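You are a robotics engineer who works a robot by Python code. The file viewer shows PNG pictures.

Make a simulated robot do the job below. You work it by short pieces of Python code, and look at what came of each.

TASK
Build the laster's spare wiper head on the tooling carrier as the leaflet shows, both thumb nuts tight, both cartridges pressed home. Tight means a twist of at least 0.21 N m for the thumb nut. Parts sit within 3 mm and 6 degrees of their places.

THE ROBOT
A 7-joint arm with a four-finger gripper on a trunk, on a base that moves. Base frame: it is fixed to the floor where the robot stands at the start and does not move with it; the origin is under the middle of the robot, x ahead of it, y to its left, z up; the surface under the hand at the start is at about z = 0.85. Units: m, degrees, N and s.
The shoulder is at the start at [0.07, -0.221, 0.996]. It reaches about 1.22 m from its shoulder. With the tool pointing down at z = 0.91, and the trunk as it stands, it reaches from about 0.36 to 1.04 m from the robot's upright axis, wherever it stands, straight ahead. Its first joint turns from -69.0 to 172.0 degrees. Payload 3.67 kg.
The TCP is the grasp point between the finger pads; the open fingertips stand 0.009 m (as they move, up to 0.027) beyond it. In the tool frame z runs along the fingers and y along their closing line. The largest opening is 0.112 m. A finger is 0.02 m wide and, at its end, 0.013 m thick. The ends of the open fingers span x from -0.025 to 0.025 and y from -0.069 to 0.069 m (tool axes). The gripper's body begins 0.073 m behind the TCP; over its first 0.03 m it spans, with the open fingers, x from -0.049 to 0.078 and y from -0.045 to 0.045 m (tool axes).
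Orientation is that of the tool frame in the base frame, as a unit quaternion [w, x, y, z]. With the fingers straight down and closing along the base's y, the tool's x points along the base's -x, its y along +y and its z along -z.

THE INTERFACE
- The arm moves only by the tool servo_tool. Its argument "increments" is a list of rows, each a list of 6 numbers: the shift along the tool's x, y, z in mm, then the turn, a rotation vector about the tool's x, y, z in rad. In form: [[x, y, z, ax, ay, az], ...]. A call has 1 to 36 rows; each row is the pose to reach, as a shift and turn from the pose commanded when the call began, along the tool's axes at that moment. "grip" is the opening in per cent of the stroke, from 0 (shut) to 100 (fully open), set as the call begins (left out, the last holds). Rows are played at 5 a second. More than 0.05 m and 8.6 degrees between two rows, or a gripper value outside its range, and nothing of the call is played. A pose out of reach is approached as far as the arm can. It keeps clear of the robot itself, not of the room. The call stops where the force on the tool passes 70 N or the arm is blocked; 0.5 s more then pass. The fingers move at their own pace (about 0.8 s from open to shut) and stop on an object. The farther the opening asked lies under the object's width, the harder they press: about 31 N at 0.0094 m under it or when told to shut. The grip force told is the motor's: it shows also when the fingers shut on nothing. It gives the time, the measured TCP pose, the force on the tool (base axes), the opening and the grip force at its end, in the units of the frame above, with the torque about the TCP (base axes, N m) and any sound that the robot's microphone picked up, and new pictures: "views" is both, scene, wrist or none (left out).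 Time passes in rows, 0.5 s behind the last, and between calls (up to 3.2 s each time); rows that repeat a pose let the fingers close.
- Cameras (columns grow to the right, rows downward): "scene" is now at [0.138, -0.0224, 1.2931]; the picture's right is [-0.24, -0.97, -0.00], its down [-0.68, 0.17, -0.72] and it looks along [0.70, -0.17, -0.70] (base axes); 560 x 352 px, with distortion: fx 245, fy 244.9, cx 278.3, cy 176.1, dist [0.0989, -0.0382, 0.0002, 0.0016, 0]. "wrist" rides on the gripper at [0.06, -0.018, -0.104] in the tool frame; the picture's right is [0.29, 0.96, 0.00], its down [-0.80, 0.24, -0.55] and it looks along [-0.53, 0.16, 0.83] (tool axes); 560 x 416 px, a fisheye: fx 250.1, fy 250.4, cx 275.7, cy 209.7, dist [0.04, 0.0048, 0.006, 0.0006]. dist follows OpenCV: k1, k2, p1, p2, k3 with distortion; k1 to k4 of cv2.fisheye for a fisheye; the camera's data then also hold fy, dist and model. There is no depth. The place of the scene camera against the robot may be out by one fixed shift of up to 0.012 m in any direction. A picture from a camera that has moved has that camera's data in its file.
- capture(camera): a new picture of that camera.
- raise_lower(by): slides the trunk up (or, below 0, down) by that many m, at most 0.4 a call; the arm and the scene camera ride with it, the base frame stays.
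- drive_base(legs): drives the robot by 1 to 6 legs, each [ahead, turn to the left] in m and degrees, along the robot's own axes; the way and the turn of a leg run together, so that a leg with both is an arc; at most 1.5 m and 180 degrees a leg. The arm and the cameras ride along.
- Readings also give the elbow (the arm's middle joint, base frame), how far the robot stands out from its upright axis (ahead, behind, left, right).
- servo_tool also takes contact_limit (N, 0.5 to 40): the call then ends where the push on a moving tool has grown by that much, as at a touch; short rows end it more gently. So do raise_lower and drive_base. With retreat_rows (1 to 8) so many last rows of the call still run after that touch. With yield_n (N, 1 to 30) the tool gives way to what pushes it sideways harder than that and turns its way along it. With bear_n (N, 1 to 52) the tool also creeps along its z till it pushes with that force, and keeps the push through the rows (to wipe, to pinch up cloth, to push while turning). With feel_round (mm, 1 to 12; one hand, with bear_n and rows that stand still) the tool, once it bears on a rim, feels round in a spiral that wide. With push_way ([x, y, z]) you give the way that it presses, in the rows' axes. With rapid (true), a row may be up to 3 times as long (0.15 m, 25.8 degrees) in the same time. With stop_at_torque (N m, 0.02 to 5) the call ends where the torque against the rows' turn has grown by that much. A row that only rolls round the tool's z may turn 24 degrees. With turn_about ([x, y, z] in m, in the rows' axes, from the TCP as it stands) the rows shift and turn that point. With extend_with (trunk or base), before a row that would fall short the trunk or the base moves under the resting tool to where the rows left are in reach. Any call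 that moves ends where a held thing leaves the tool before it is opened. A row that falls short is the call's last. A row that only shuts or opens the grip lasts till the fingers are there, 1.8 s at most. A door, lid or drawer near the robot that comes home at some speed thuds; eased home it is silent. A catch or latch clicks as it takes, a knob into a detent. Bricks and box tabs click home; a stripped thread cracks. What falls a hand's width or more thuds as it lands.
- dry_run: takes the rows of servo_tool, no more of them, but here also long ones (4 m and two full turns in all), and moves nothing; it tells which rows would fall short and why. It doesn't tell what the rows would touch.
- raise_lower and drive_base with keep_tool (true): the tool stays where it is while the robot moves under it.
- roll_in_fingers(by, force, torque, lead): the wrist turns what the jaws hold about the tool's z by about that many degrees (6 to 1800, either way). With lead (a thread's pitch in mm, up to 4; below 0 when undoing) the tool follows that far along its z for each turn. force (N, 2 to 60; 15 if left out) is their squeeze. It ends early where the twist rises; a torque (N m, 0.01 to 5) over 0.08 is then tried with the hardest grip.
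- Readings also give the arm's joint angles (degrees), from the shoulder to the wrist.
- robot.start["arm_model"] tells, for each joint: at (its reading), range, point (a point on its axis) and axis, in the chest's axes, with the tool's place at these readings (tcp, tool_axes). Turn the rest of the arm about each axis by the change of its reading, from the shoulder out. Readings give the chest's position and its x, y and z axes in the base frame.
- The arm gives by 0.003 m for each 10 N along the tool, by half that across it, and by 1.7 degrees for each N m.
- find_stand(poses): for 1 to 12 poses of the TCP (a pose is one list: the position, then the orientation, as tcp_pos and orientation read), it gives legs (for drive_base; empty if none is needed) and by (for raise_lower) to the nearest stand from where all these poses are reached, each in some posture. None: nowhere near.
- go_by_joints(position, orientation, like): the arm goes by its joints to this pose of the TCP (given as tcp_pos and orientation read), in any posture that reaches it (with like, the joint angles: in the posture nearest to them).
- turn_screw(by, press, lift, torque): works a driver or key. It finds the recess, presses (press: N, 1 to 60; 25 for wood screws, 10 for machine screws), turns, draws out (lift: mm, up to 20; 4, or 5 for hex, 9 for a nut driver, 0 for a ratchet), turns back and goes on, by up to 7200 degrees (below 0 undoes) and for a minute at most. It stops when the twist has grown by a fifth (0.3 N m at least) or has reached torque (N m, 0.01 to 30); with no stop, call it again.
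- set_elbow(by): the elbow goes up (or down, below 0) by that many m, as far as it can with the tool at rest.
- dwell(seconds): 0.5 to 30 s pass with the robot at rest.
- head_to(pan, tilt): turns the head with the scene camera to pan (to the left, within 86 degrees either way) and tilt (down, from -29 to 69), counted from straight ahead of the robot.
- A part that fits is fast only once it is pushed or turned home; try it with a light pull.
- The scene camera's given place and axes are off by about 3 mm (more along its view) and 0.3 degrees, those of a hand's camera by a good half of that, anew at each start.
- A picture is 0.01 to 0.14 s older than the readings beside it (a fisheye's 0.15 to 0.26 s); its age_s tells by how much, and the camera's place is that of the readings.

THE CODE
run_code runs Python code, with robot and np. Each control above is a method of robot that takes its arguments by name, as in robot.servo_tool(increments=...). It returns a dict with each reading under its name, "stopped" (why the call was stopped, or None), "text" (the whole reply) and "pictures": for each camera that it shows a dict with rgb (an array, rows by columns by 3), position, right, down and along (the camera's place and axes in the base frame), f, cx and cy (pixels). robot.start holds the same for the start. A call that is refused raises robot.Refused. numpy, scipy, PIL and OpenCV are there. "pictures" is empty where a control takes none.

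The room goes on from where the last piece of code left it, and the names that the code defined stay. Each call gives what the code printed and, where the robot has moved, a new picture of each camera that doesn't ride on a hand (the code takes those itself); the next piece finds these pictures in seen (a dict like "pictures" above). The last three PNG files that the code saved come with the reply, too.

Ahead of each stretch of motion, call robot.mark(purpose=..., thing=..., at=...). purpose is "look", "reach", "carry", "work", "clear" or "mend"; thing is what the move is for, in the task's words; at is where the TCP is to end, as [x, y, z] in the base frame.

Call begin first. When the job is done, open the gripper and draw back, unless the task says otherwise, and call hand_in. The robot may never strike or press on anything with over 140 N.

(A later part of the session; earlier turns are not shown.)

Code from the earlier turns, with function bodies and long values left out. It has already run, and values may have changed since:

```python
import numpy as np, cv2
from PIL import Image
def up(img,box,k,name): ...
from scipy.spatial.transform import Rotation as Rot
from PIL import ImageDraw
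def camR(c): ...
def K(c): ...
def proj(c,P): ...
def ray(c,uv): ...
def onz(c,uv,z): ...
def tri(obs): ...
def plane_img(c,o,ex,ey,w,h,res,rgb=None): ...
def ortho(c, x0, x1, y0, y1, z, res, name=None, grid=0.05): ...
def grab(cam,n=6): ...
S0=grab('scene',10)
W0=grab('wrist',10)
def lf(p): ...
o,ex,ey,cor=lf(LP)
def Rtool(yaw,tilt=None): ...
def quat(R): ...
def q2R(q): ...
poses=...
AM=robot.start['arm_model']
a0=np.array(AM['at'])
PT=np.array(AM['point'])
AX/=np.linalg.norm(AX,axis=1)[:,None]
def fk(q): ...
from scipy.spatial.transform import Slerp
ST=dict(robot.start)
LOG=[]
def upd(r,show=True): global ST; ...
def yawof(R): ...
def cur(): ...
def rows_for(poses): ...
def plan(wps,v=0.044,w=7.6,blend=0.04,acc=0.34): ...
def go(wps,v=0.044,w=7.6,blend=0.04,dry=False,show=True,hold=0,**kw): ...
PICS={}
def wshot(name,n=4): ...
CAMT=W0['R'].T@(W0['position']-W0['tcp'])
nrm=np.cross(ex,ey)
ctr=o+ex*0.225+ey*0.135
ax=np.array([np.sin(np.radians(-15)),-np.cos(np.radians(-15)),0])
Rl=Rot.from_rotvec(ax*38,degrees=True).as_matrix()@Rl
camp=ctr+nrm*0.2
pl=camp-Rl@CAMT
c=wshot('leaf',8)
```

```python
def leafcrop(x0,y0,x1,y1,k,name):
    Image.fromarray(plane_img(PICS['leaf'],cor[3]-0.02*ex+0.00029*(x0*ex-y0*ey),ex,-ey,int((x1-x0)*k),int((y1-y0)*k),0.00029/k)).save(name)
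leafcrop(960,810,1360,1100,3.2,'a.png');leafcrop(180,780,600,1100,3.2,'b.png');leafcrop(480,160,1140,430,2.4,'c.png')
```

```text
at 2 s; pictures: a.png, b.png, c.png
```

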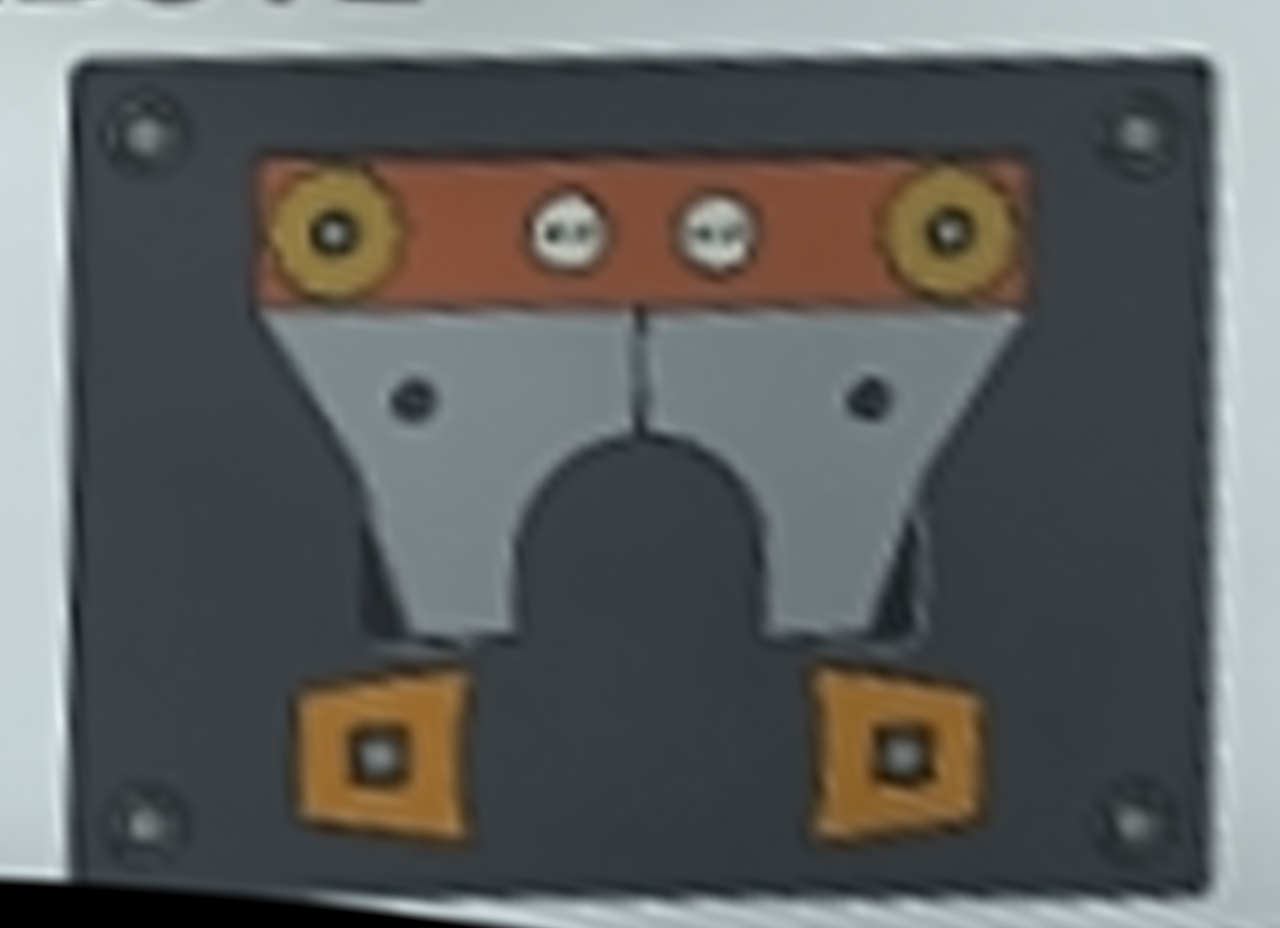

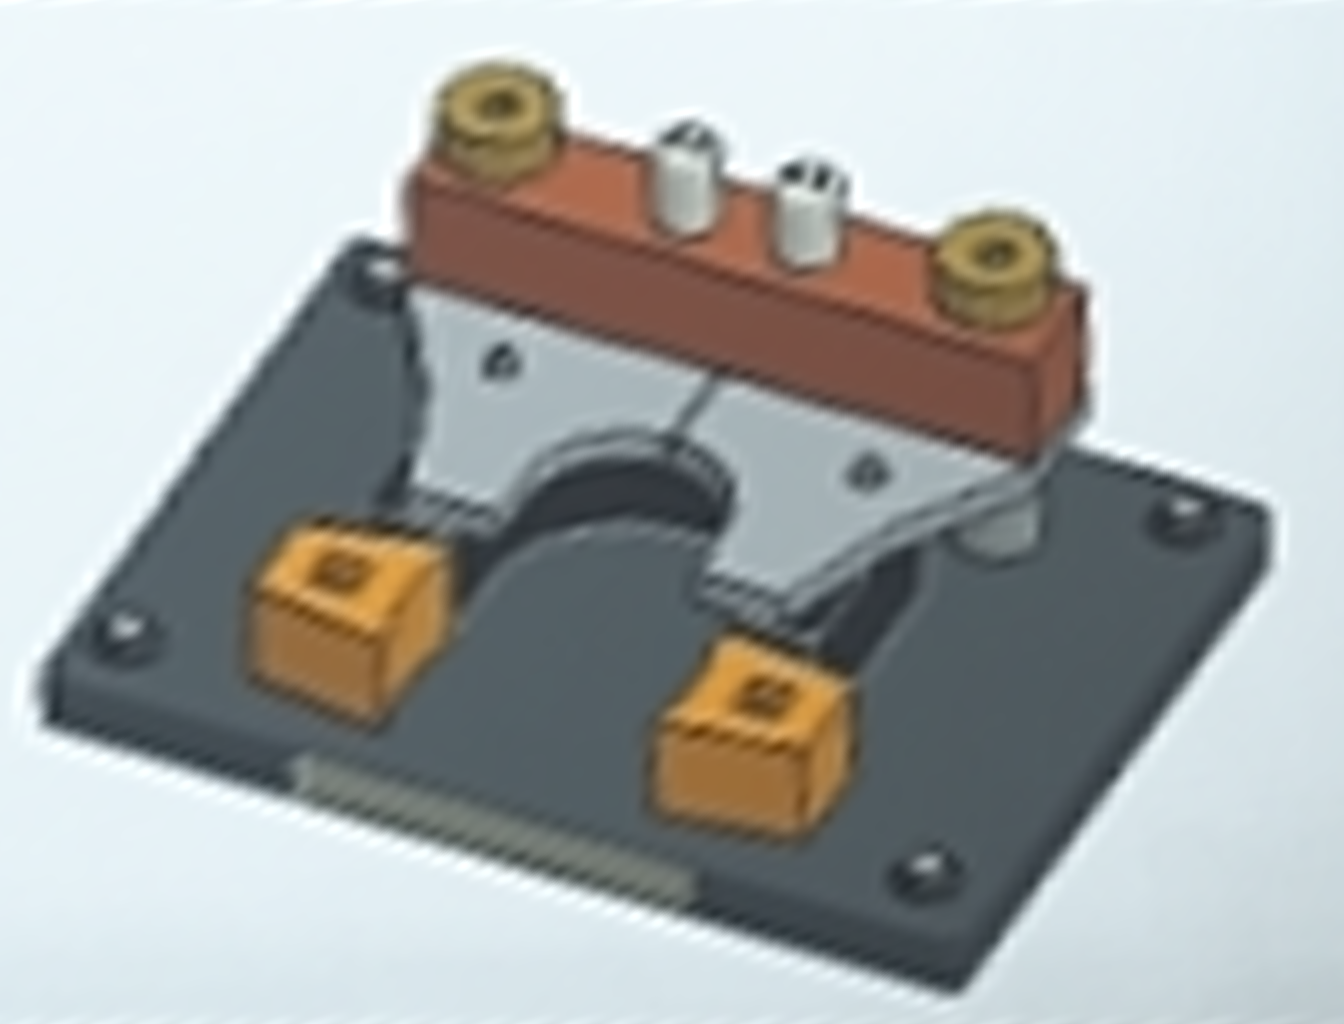

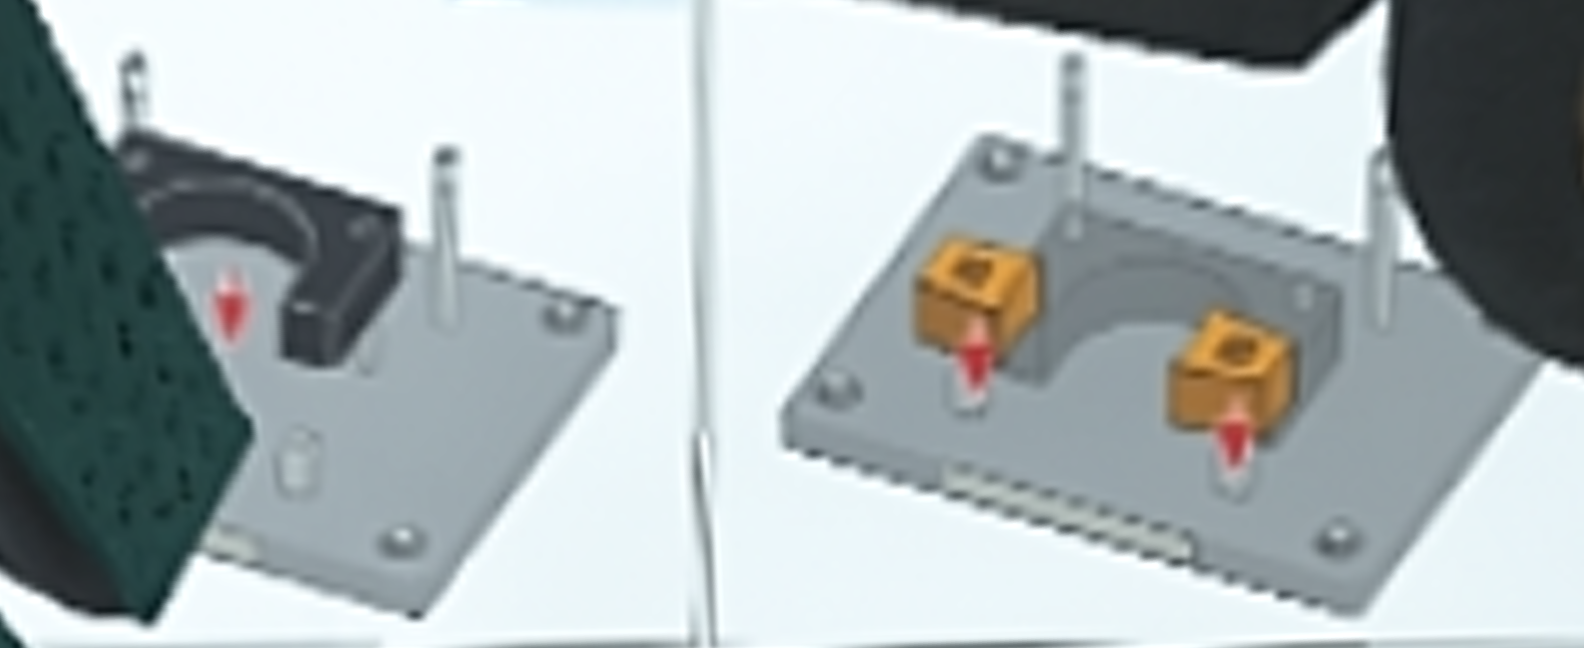

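```python
pt=np.array([0.545,-0.42,1.04])
robot.mark(purpose='clear',thing='leaflet',at=list(pt))
go([(pt,Rtool(0))],dry=True)
go([(pt,Rtool(0))],grip=55)
c=wshot('board1',6)
up(np.rot90(c['rgb'],2),(0,0,560,416),2,'a.png')
ortho(c,0.42,0.82,-0.68,-0.15,0.87,0.0004,'b.png')
PICS['S0b']=grab('scene',4)
```

```text
9 every row is in reach
time: 4.7 | tcp_pos: [0.5449, -0.4223, 1.0394] | ft_force: [-0.6, 0.1, -0.1] | torque: [0.02, 0.0, 0.0] | grip_width: 0.0613 | grip_force: 0.0 | joint angles: [168.8, -6.8, -30.3, 118.0, 14.4, -56.2, -37.1] | elbow: [0.1998, -0.1774, 1.497] | joints allow a turn about the tool's z of: [30.0, -130.0] | robot x, y, heading: [0.0013, -0.0023, -0.2] | yaw 0.00 zaxis [ 0.008  0.006 -1.   ]
at 5 s; pictures: scene, a.png, b.png
```

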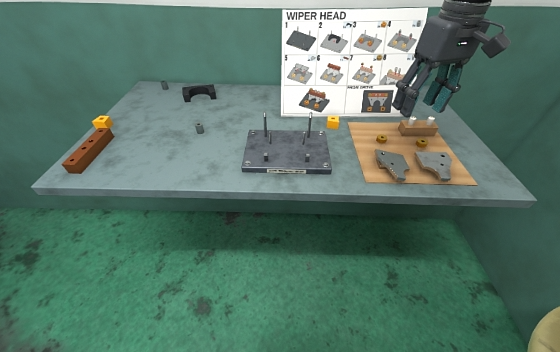

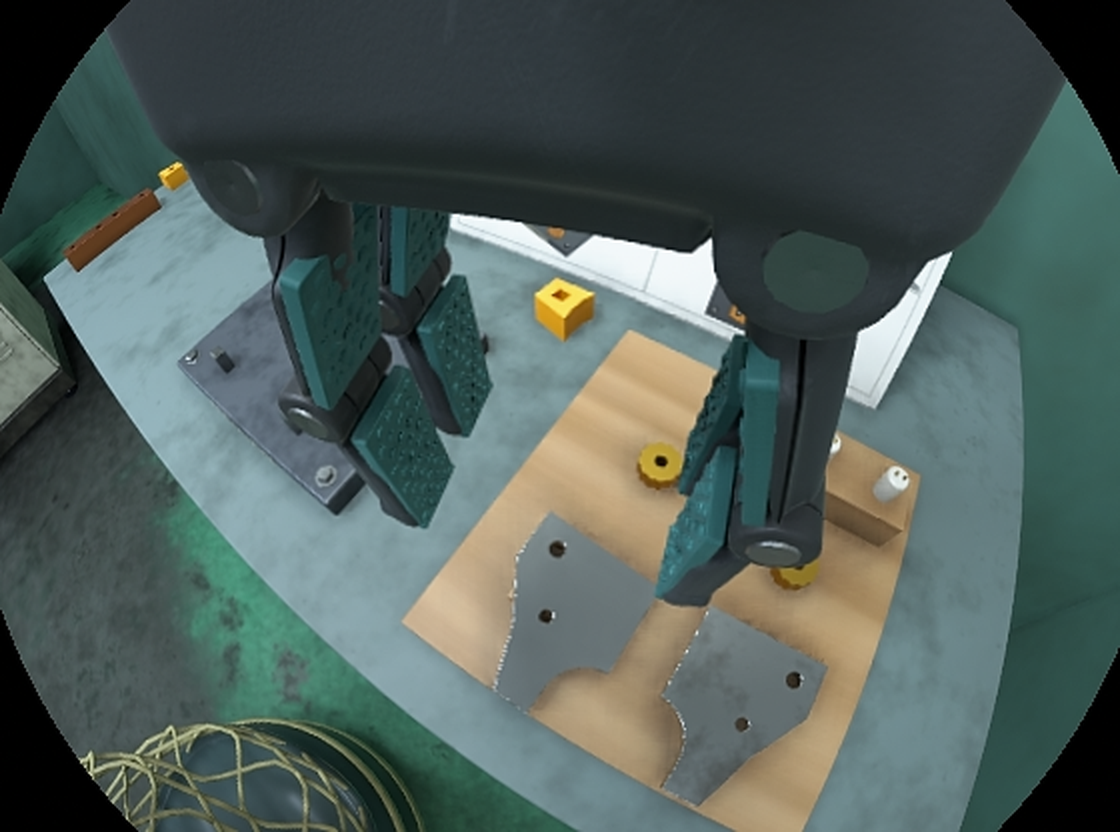

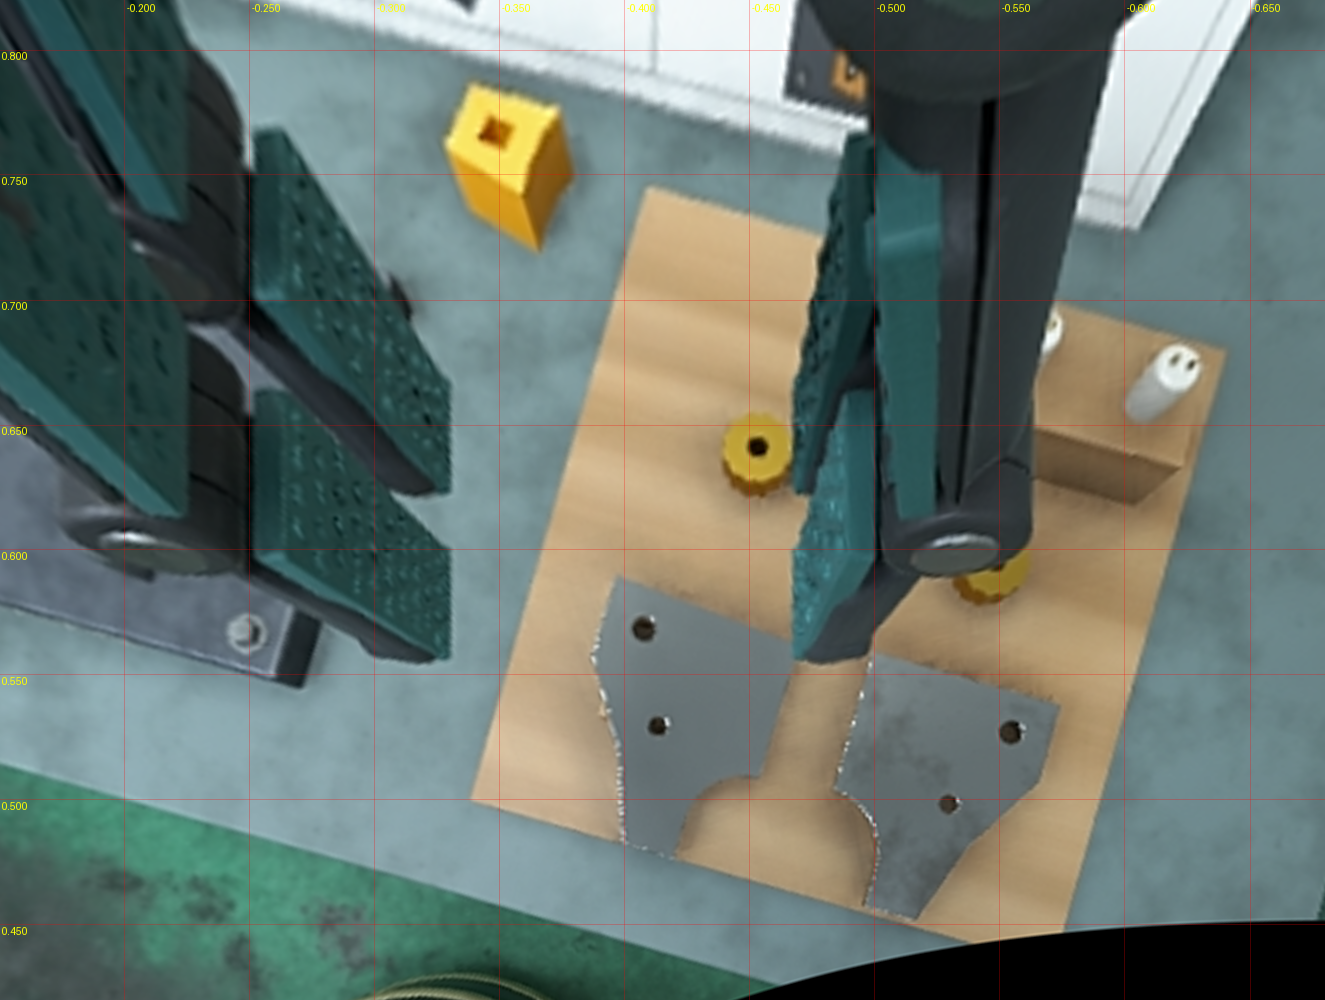

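```python
def zoom(c,box,k,name,gamma=1.0,pts=None,step=10):
    x0,y0,x1,y1=box; rgb=(255*(c['rgb']/255.)**gamma).astype(np.uint8)
    im=Image.fromarray(rgb[y0:y1,x0:x1]).resize(((x1-x0)*k,(y1-y0)*k),Image.BICUBIC); d=ImageDraw.Draw(im,'RGBA')
    for x in range(-(-x0//step)*step,x1,step):
        u=(x-x0+.5)*k; d.line([(u,0),(u,8)],fill=(255,0,0)); d.text((u+2,8),str(x),fill=(255,255,0))
    for y in range(-(-y0//step)*step,y1,step):
        v=(y-y0+.5)*k; d.line([(0,v),(8,v)],fill=(255,0,0)); d.text((10,v-5),str(y),fill=(255,255,0))
    if pts is not None:
        for p in np.atleast_2d(pts):
            u=(p[0]-x0+.5)*k;v=(p[1]-y0+.5)*k; d.ellipse([u-1.3,v-1.3,u+1.3,v+1.3],fill=(255,0,0))
    if name: im.save(name)
    return im
def unz(box,k,uv): return np.array(uv,float)/k+np.array(box[:2])-0.5
zoom(PICS['S0b'],(370,0,530,190),6,'a.png',0.7)
zoom(PICS['board1'],(150,90,430,330),5,'b.png',0.7)
zoom(PICS['leaf'],(60,90,480,330),4,'c.png',0.7)
```

```text
at 5 s; pictures: a.png, b.png, c.png
```

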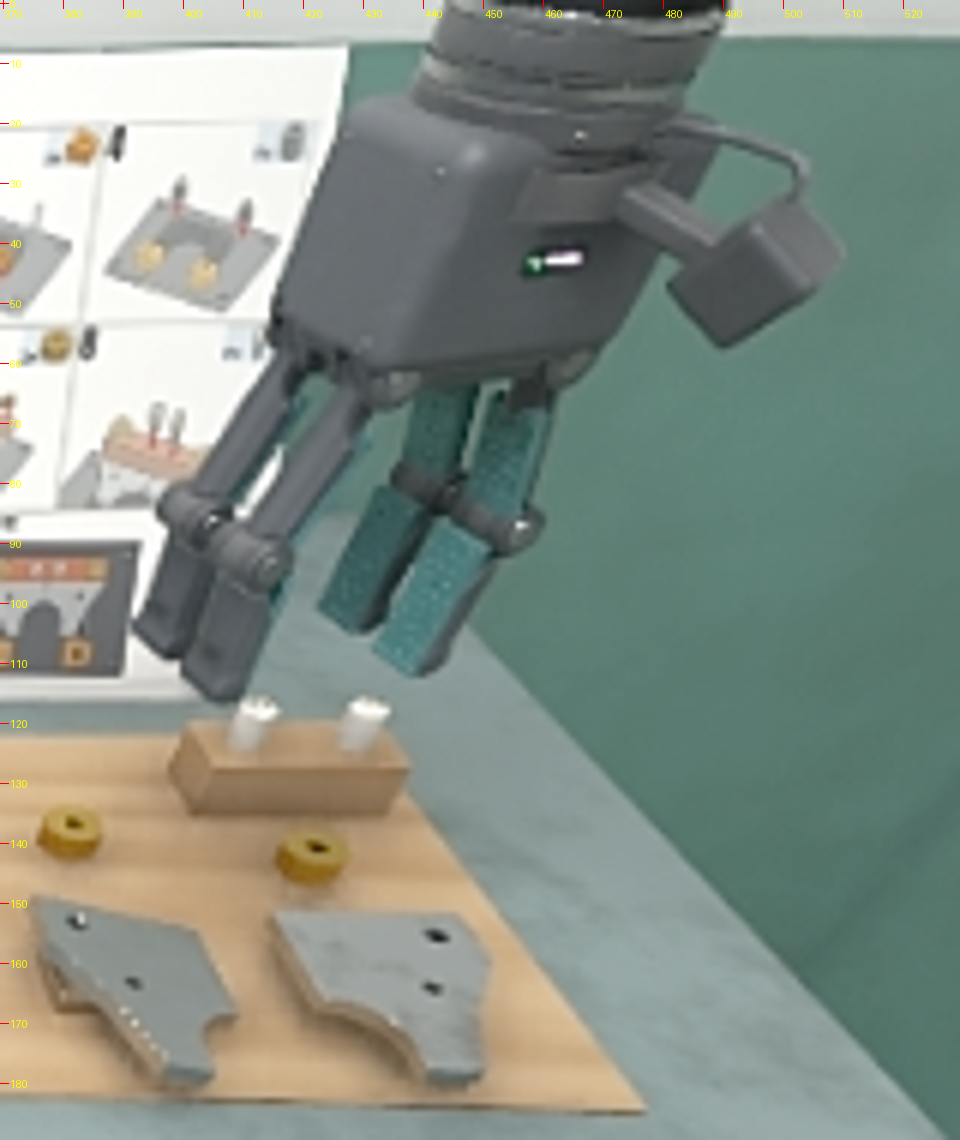

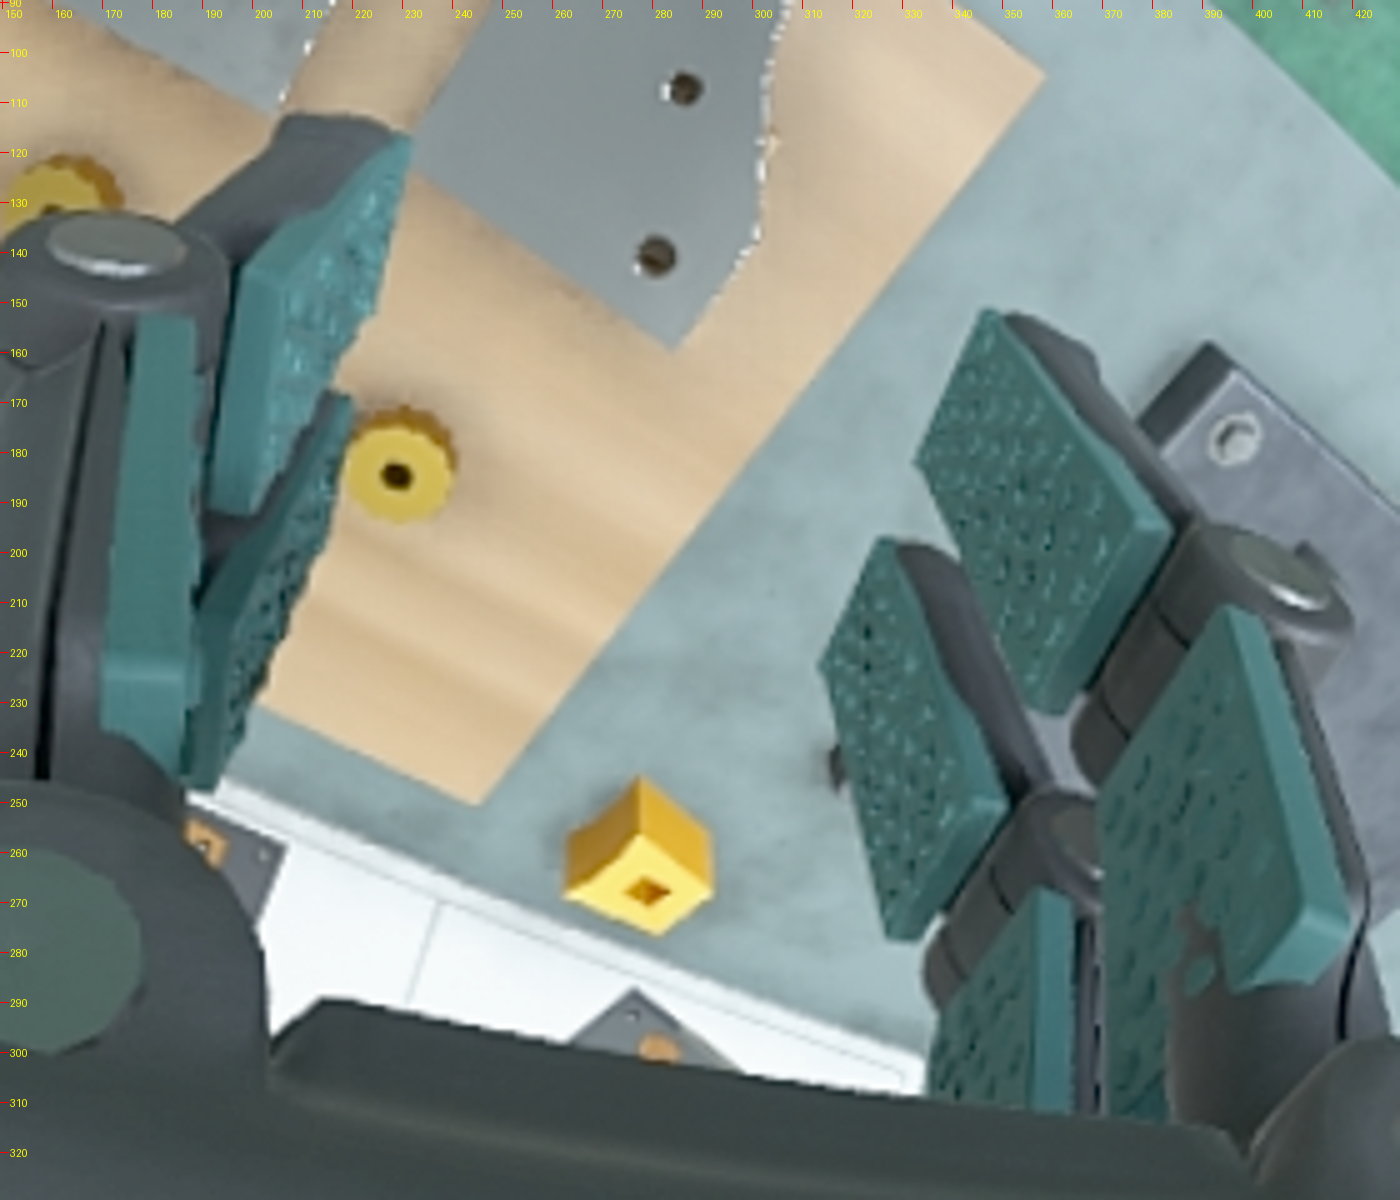

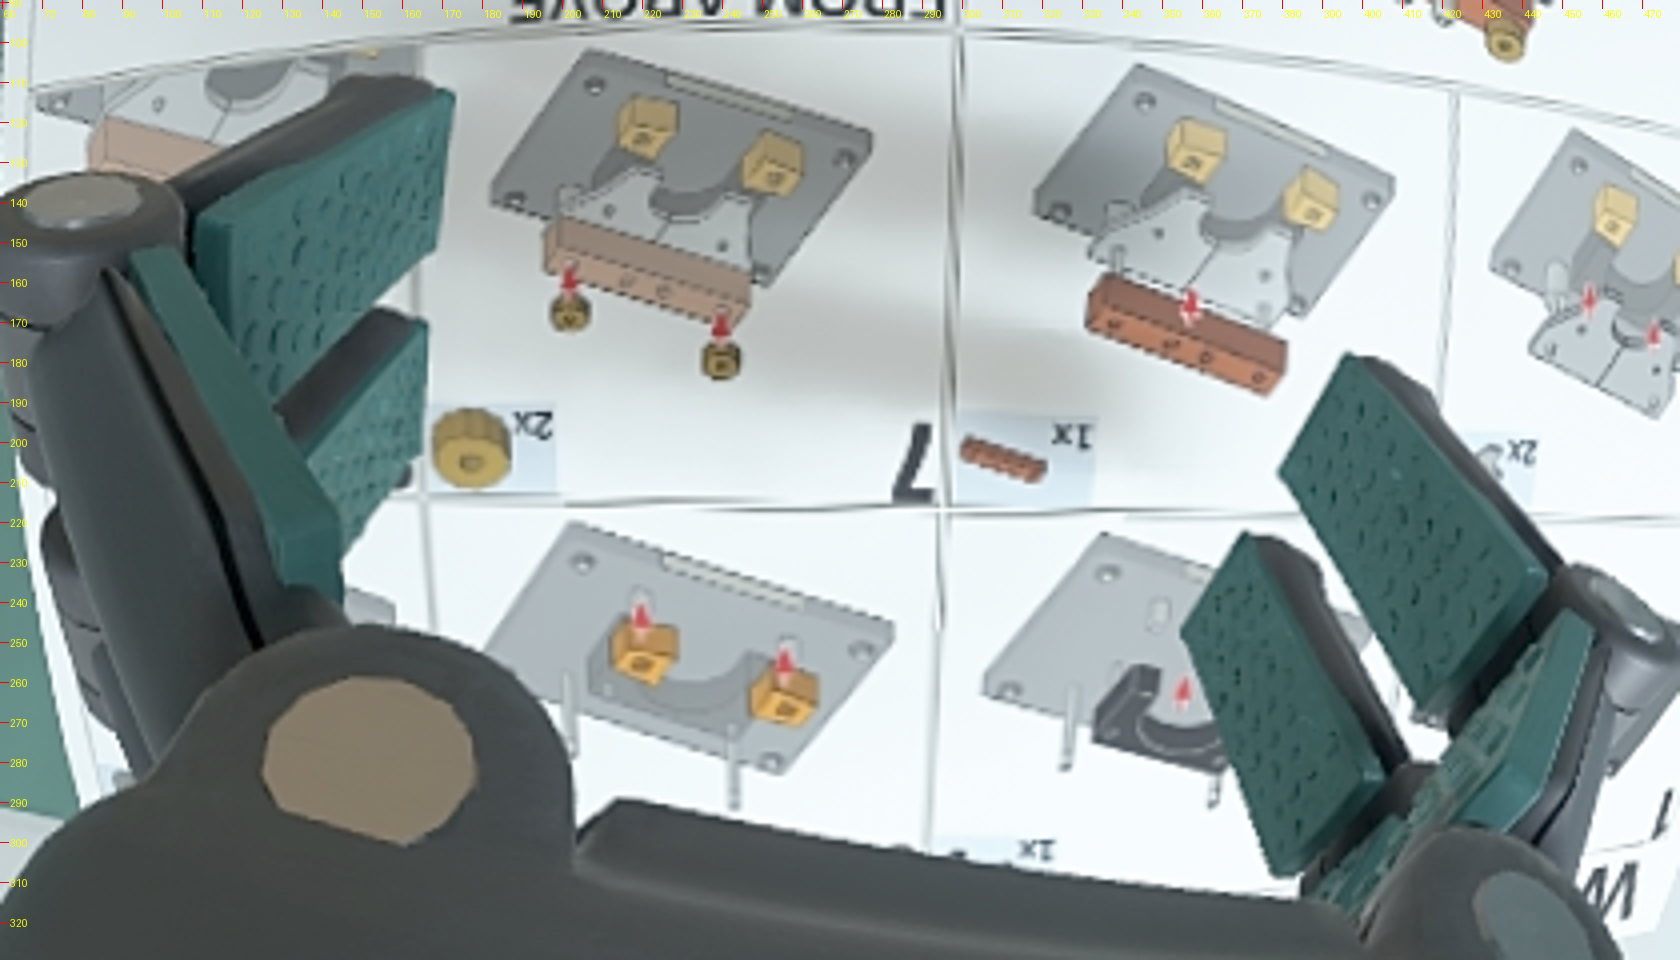

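```python
def intool(c):
    d=dict(c); R=c['R']; d['position']=R.T@(c['position']-c['tcp'])
    for k in ['right','down','along']: d[k]=R.T@c[k]
    return d
def onplane(c,uv,n,d):
    v=ray(c,uv); n=np.asarray(n,float); t=(d-c['position']@n)/(v@n); return (c['position']+v*t[:,None]).squeeze()
for nm,box,k,pl_,mi in [('board1',(150,90),5,[(985,309),(913,463),(882,538),(816,667)],[(413,137),(378,315),(353,396)]),('leaf',(60,90),4,[(1346,352),(1278,472),(1244,532),(1180,634)],[(456,92),(438,250),(428,321)])]:
    t=intool(PICS[nm]); print(nm,t['position'],t['right'],t['along'],t['grip'])
    print(onplane(t,unz(box,k,pl_),[0,1,0],t['grip']/2)); print(onz(t,unz(box,k,pl_+mi),0.009 if nm=='leaf' else 0.02))
```

```text
board1 [ 0.061  -0.0174 -0.1056] [ 0.2878  0.9577 -0.0007] [-0.5294  0.1596  0.8333] 0.0613
[[ 0.0296  0.0307  0.0154]
 [ 0.0101  0.0306  0.0163]
 [ 0.0006  0.0306  0.0153]
 [-0.0196  0.0307  0.0169]]
[[ 0.0284  0.0325  0.02  ]
 [ 0.0085  0.0321  0.02  ]
 [-0.0018  0.0325  0.02  ]
 [-0.0217  0.0319  0.02  ]
 [ 0.0285 -0.0305  0.02  ]
 [ 0.0086 -0.0299  0.02  ]
 [-0.0016 -0.0307  0.02  ]]
leaf [ 0.0596 -0.0189 -0.1055] [ 0.2889  0.9573 -0.0035] [-0.5311  0.1633  0.8313] 0.112
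[[ 0.0273  0.056   0.0027]
 [ 0.008   0.056   0.0028]
 [-0.0023  0.056   0.0024]
 [-0.0224  0.056   0.0026]]
[[ 0.0254  0.0603  0.009 ]
 [ 0.005   0.0603  0.009 ]
 [-0.0061  0.0606  0.009 ]
 [-0.0273  0.0605  0.009 ]
 [ 0.0254 -0.0585  0.009 ]
 [ 0.0046 -0.0584  0.009 ]
 [-0.0058 -0.0589  0.009 ]]
at 5 s; pictures: none, as the robot has not moved
```

```python
CT=np.array([0.06,-0.018,-0.104])
def orth(M):
    U,s,Vt=np.linalg.svd(M); return U@Vt
CR=orth(camR(W0)@np.diag([-1.,1,-1])) # rows: cam axes in tool frame
print(CR)
def tool_from_cam(c):
    R=orth(camR(c).T@CR); return c['position']-R@CT,R
cm=[np.array([0.5927,-0.435,1.1945]),pl,pt]
for nm,l in zip(['W0','leaf','board1'],[robot.start]+LOG):
    c=PICS[nm];p,R=tool_from_cam(c); f=fk(l['joint angles']); CA=np.array(l['chest axes']).T
    print(nm,'cam',p,'read',c['tcp'],'fk',f[0]+[0,0,0.9958],l['chest position'],'rot diff',Rot.from_matrix(R.T@c['R']).as_rotvec(degrees=True),Rot.from_matrix(R.T@orth(f[1])).as_rotvec(degrees=True))
p0,R0=tool_from_cam(W0)
p1=p0+R0@W0['R'].T@(pl-W0['tcp']);R1=R0@W0['R'].T@Rl
c=PICS['leaf'];p2=p1+R1@c['R'].T@(pt-c['tcp']);R2=R1@c['R'].T@Rtool(0)
print(p1,p2,Rot.from_matrix(R1.T@tool_from_cam(c)[1]).as_rotvec(degrees=True),Rot.from_matrix(R2.T@tool_from_cam(PICS['board1'])[1]).as_rotvec(degrees=True))
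print(PICS['S0']['position'],PICS['S0b']['position'],PICS['S0']['along'],PICS['S0b']['along'])
print(repr(ST['tcp_pos']),repr(ST['orientation']),PICS['board1']['position'].tolist())
```

```text
[[ 0.2904  0.9569  0.0001]
 [-0.7964  0.2417 -0.5544]
 [-0.5305  0.1609  0.8323]]
W0 cam [ 0.5909 -0.4346  1.1925] read [ 0.5927 -0.435   1.1945] fk [ 0.5921 -0.4326  1.1933] [0.0001, 0.0005, 0.9958] rot diff [ 0.1146 -0.     -0.    ] [-0.0331 -0.0285  0.0522]
leaf cam [ 0.8154 -0.429   1.0256] read [ 0.8163 -0.4286  1.0241] fk [ 0.817  -0.4281  1.0247] [-0.0001, 0.0004, 0.9958] rot diff [ 0.2202  0.0289 -0.0827] [ 0.055  -0.0594 -0.1592]
board1 cam [ 0.5438 -0.4218  1.0409] read [ 0.5449 -0.4223  1.0394] fk [ 0.5447 -0.4205  1.041 ] [0.0001, 0.0004, 0.9956] rot diff [ 0.0118 -0.1119 -0.1573] [ 0.0715 -0.1171 -0.1873]
[ 0.8148 -0.4301  1.0243] [ 0.5435 -0.4217  1.04  ] [-0.1172 -0.032   0.0525] [-0.2679 -0.2979  0.1947]
[ 0.138  -0.0224  1.2931] [ 0.138  -0.0224  1.2929] [ 0.6952 -0.1735 -0.6976] [ 0.6952 -0.1734 -0.6975]
[0.5449, -0.4223, 1.0394] [0.004, 0.0, 1.0, 0.003] [0.4831, -0.4403, 1.1444]
at 5 s; pictures: none, as the robot has not moved
```

```python
for a in [0.4,0.8,1.6,2.5,-1.6,-2.5]:
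    print(a,robot.dry_run(increments=[[0,0,0,0,0,a/2],[0,0,0,0,0,a]])['text'])
for p,y in [([.52,-.41,.9],-11),([.52,-.41,.9],79),([.52,-.41,.9],-101),([.46,-.33,.9],-11),([.46,-.33,.9],79),([.97,-.01,.88],0),([.91,-.15,.88],93),([.37,-.78,.9],-11),([.53,-.84,.92],79),([.59,.11,.88],-11)]:
    print(p,y,end=' ');go([(p,Rtool(y))],dry=True)
```

```text
0.4 every row is in reach
0.8 every row is in reach
1.6 every row is in reach
2.5 every row is in reach
-1.6 every row is in reach
-2.5 would fall short: row 2 (row 2: joint 1, 7 at its end (1 is at the shoulder); short by 0.002 m and 4.0 degrees; another posture of the arm reaches the last pose; with extend_with the robot looks for a place from which the rows are in reach)
[0.52, -0.41, 0.9] -11 6 every row is in reach
[0.52, -0.41, 0.9] 79 13 every row is in reach
[0.52, -0.41, 0.9] -101 16 every row is in reach
[0.46, -0.33, 0.9] -11 7 every row is in reach
[0.46, -0.33, 0.9] 79 13 every row is in reach
[0.97, -0.01, 0.88] 0 16 every row is in reach
[0.91, -0.15, 0.88] 93 15 every row is in reach
[0.37, -0.78, 0.9] -11 12 every row is in reach
[0.53, -0.84, 0.92] 79 13 every row is in reach
[0.59, 0.11, 0.88] -11 15 would fall short: row 5, 6, 7, 8, 9, 10, 11, 12, 13, 14, 15 (row 5: the arm would meet the robot's body; short by 0.031 m and 1.0 degrees; another posture of the arm reaches the last pose; with extend_with the robot looks for a place from which the rows are in reach)
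at 5 s; pictures: scene
```

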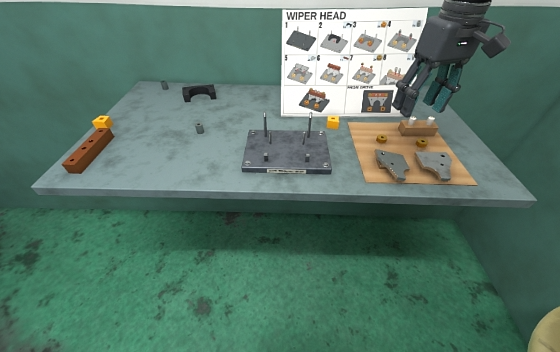

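```python
def virt(stand,seq,dz=0):
    x,y,h=stand; Rz=Rot.from_euler('z',-h,degrees=True).as_matrix()
    ps=[(Rz@(np.array(p)-[x,y,dz]),Rtool(yw-h)) for p,yw in seq]
    return robot.dry_run(increments=rows_for(ps))['text'][:170]
C=lambda yw,z=1.02:([.69,-.17,z],yw)
seqs={'band':[([.95,0,1.02],60),([1.09,.05,.88],88),([1.05,.03,1.],88),C(74),C(74,.89)],
'padL':[C(74),([.92,.34,1.0],0),([.92,.34,.88],0),([.92,.34,1.0],0),([.63,-.09,1.],-16),([.63,-.09,.89],-16)],
'spF':[C(-16),([1.16,.18,.99],0),([1.17,.18,.88],0),([1.16,.18,.99],0),C(-16)],
'bar':[C(-16),([.79,.34,1.02],-16),([.79,.34,.88],-16),([.79,.34,1.02],-16),C(74),C(74,.93)]}
for stand,dz in [((.2,.28,-5),0),((.2,.28,5),0),((.2,.28,0),0.1),((.18,.3,10),0.1)]:
    print(stand,dz)
    for n,s in seqs.items(): print('  ',n,virt(stand,s,dz))
```

```text
(0.2, 0.28, -5) 0
   band every row is in reach
   padL would fall short: row 2, 3 (row 2: the arm would meet the robot's body; short by 0.418 m and 55.0 degrees; another posture of the arm reaches the last pose; with extend_w
   spF every row is in reach
   bar would fall short: row 2, 3, 4, 5 (row 2: the arm would meet the robot's body; short by 0.474 m and 0.0 degrees; another posture of the arm reaches the last pose; with ext
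(0.2, 0.28, 5) 0
   band every row is in reach
   padL would fall short: row 2, 3 (row 2: the arm would meet the robot's body; short by 0.466 m and 62.0 degrees; another posture of the arm reaches the last pose; with extend_w
   spF every row is in reach
   bar would fall short: row 2, 3, 4, 5 (row 2: the arm would meet the robot's body; short by 0.45 m and 0.0 degrees; another posture of the arm reaches the last pose; with exte
(0.2, 0.28, 0) 0.1
   band every row is in reach
   padL every row is in reach
   spF every row is in reach
   bar every row is in reach
(0.18, 0.3, 10) 0.1
   band every row is in reach
   padL every row is in reach
   spF every row is in reach
   bar every row is in reach
at 5 s; pictures: scene
```

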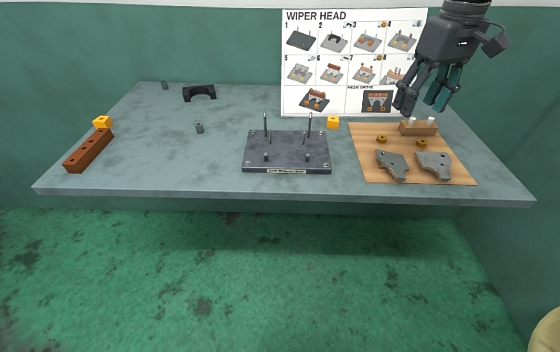

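```python
CT=np.array([0.0604,-0.0184,-0.104])
POSE=[None]
def upd(r,show=True):
    global ST
    if 'tcp_pos' in r: ST=r
    c=robot.capture(camera='wrist')['pictures']['wrist']; POSE[0]=tool_from_cam(c)
    l={k:v for k,v in r.items() if k!='pictures'}; l['pose']=POSE[0]; LOG.append(l)
    if show:
        keep=[l for l in r['text'].split('\n') if not l.startswith(('chest','stands','head','trunk','orientation','elbow','joints allow','robot x'))]
        p,R=POSE[0]; print(' | '.join(keep),'| P',p,'yaw %.2f zaxis'%yawof(R),R[:,2])
    return r
def cur(): return POSE[0][0].copy(),POSE[0][1].copy()
robot.mark(purpose='reach',thing='toe band (black U part)',at=[0.745,-0.14,1.16])
upd(robot.raise_lower(by=0.12))
r=upd(robot.drive_base(legs=[[0.05,62],[0.26,0],[0.05,-62]]));print(r['robot x, y, heading'])
robot.mark(purpose='look',thing='tooling carrier',at=list(cur()[0]))
r=upd(robot.head_to(pan=-36,tilt=40))
PICS['S1']=grab('scene',8); c=wshot('car1',6)
up(np.rot90(c['rgb'],2),(0,0,560,416),2,'a.png'); up(PICS['S1']['rgb'],(0,0,560,352),3,'b.png')
```

```text
time: 6.7 | tcp_pos: [0.5442, -0.4223, 1.1591] | ft_force: [0.3, 0.0, 0.2] | torque: [0.0, -0.01, -0.05] | grip_width: 0.0613 | grip_force: 0.1 | joint angles: [168.5, -7.1, -30.6, 118.0, 14.8, -56.4, -37.6] | P [ 0.5434 -0.4224  1.1602] yaw -0.13 zaxis [ 0.0035  0.0053 -1.    ]
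time: 14.1 | tcp_pos: [0.7631, -0.1213, 1.1596] | ft_force: [-0.2, 0.3, 0.2] | torque: [0.04, 0.02, -0.01] | grip_width: 0.0613 | grip_force: 0.1 | joint angles: [168.4, -7.1, -30.6, 118.0, 14.7, -56.4, -37.4] | P [ 0.7625 -0.1203  1.1598] yaw 1.39 zaxis [ 0.0025  0.0033 -1.    ]
[0.2097, 0.2881, 1.7]
time: 15.3 | tcp_pos: [0.7632, -0.1211, 1.1596] | ft_force: [0.3, -0.5, 0.1] | torque: [-0.02, 0.0, -0.01] | grip_width: 0.0613 | grip_force: 0.1 | joint angles: [168.4, -7.1, -30.6, 118.0, 14.7, -56.4, -37.4] | P [ 0.7626 -0.1202  1.1599] yaw 1.44 zaxis [ 0.0025  0.0032 -1.    ]
at 15 s; pictures: scene, a.png, b.png
```

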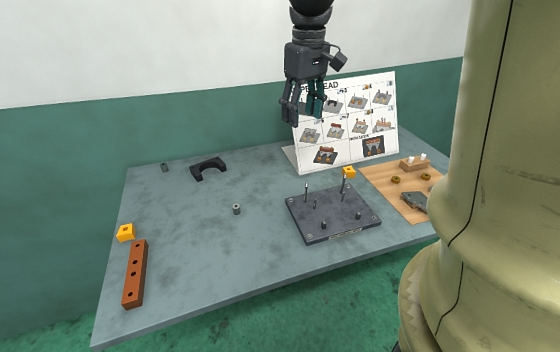

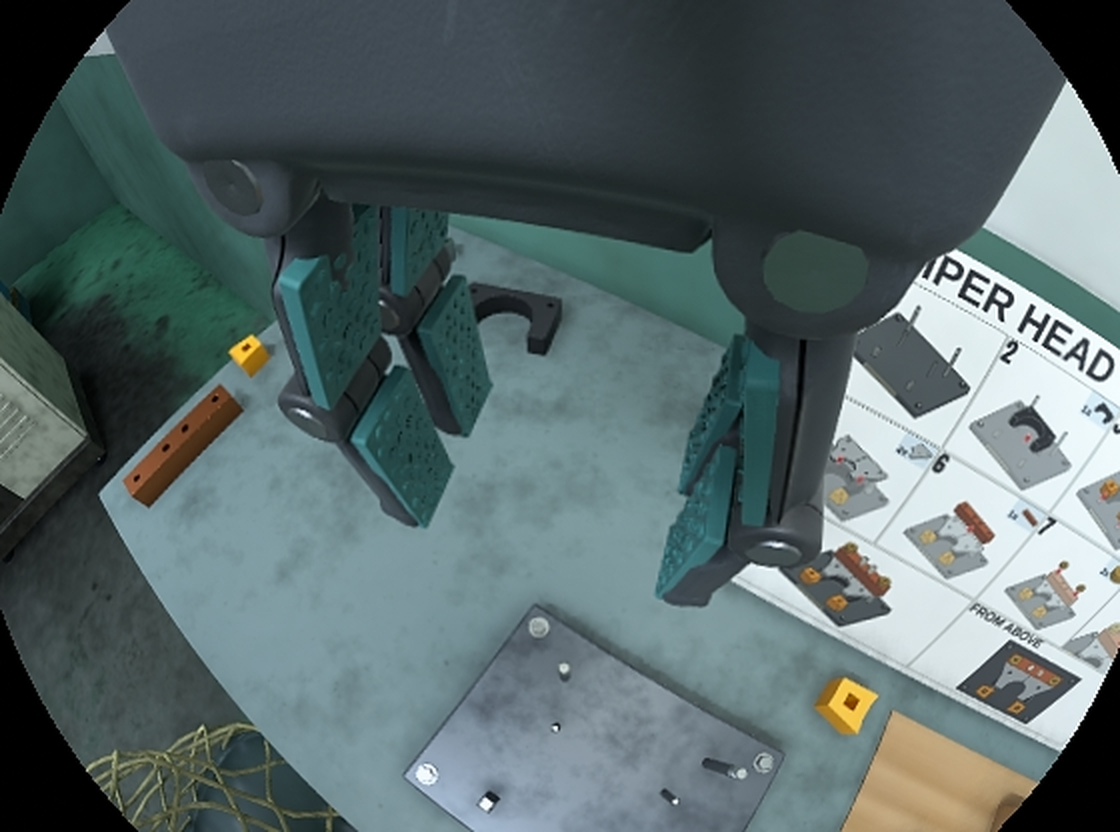

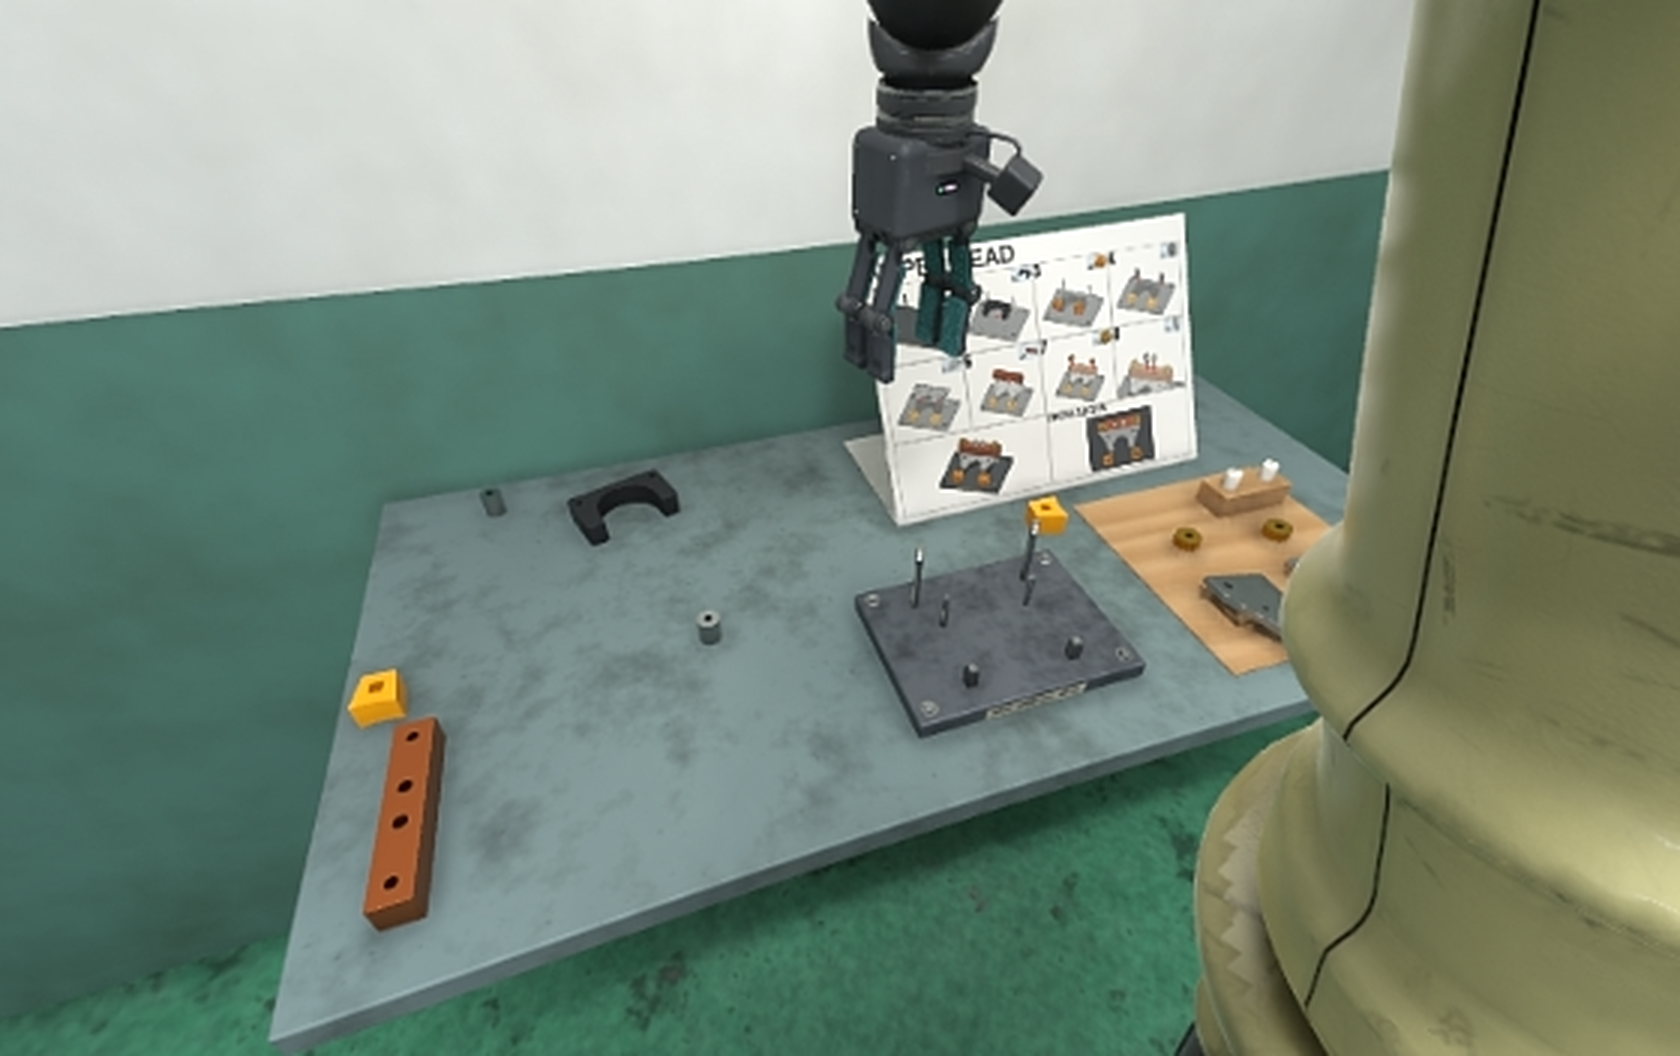

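```python
def crop_at(c,P,half,k,gamma=1.0,pts=None):
    u=proj(c,P)[0]; H,Wd=c['rgb'].shape[:2]; hx,hy=(half,half) if np.isscalar(half) else half
    x0=int(np.clip(round(u[0])-hx,0,Wd-2*hx)); y0=int(np.clip(round(u[1])-hy,0,H-2*hy)); box=(x0,y0,x0+2*hx,y0+2*hy)
    return zoom(c,box,k,None,gamma,None if pts is None else proj(c,pts)),box
def sheet(ims,name,cols=2):
    w=max(i.width for i in ims);h=max(i.height for i in ims); S=Image.new('RGB',(w*min(cols,len(ims)),h*(-(-len(ims)//cols))))
    for i,m in enumerate(ims): S.paste(m,((i%cols)*w,(i//cols)*h))
    S.save(name)
ims=[]
for n in ['S0','S1']:
    im,b=crop_at(PICS[n],[.67,-.17,.89],(55,40),8);ims.append(im);print(n,b)
sheet(ims,'a.png',2)
im,b=crop_at(PICS['W0'],[.67,-.17,.89],(70,60),8);im.save('b.png');print(b)
im,b=crop_at(PICS['car1'],[.67,-.17,.89],(100,60),8);im.save('c.png');print(b)
```

```text
S0 (229, 101, 339, 181)
S1 (272, 164, 382, 244)
(323, 126, 463, 246)
(162, 0, 362, 120)
at 15 s; pictures: a.png, b.png, c.png
```

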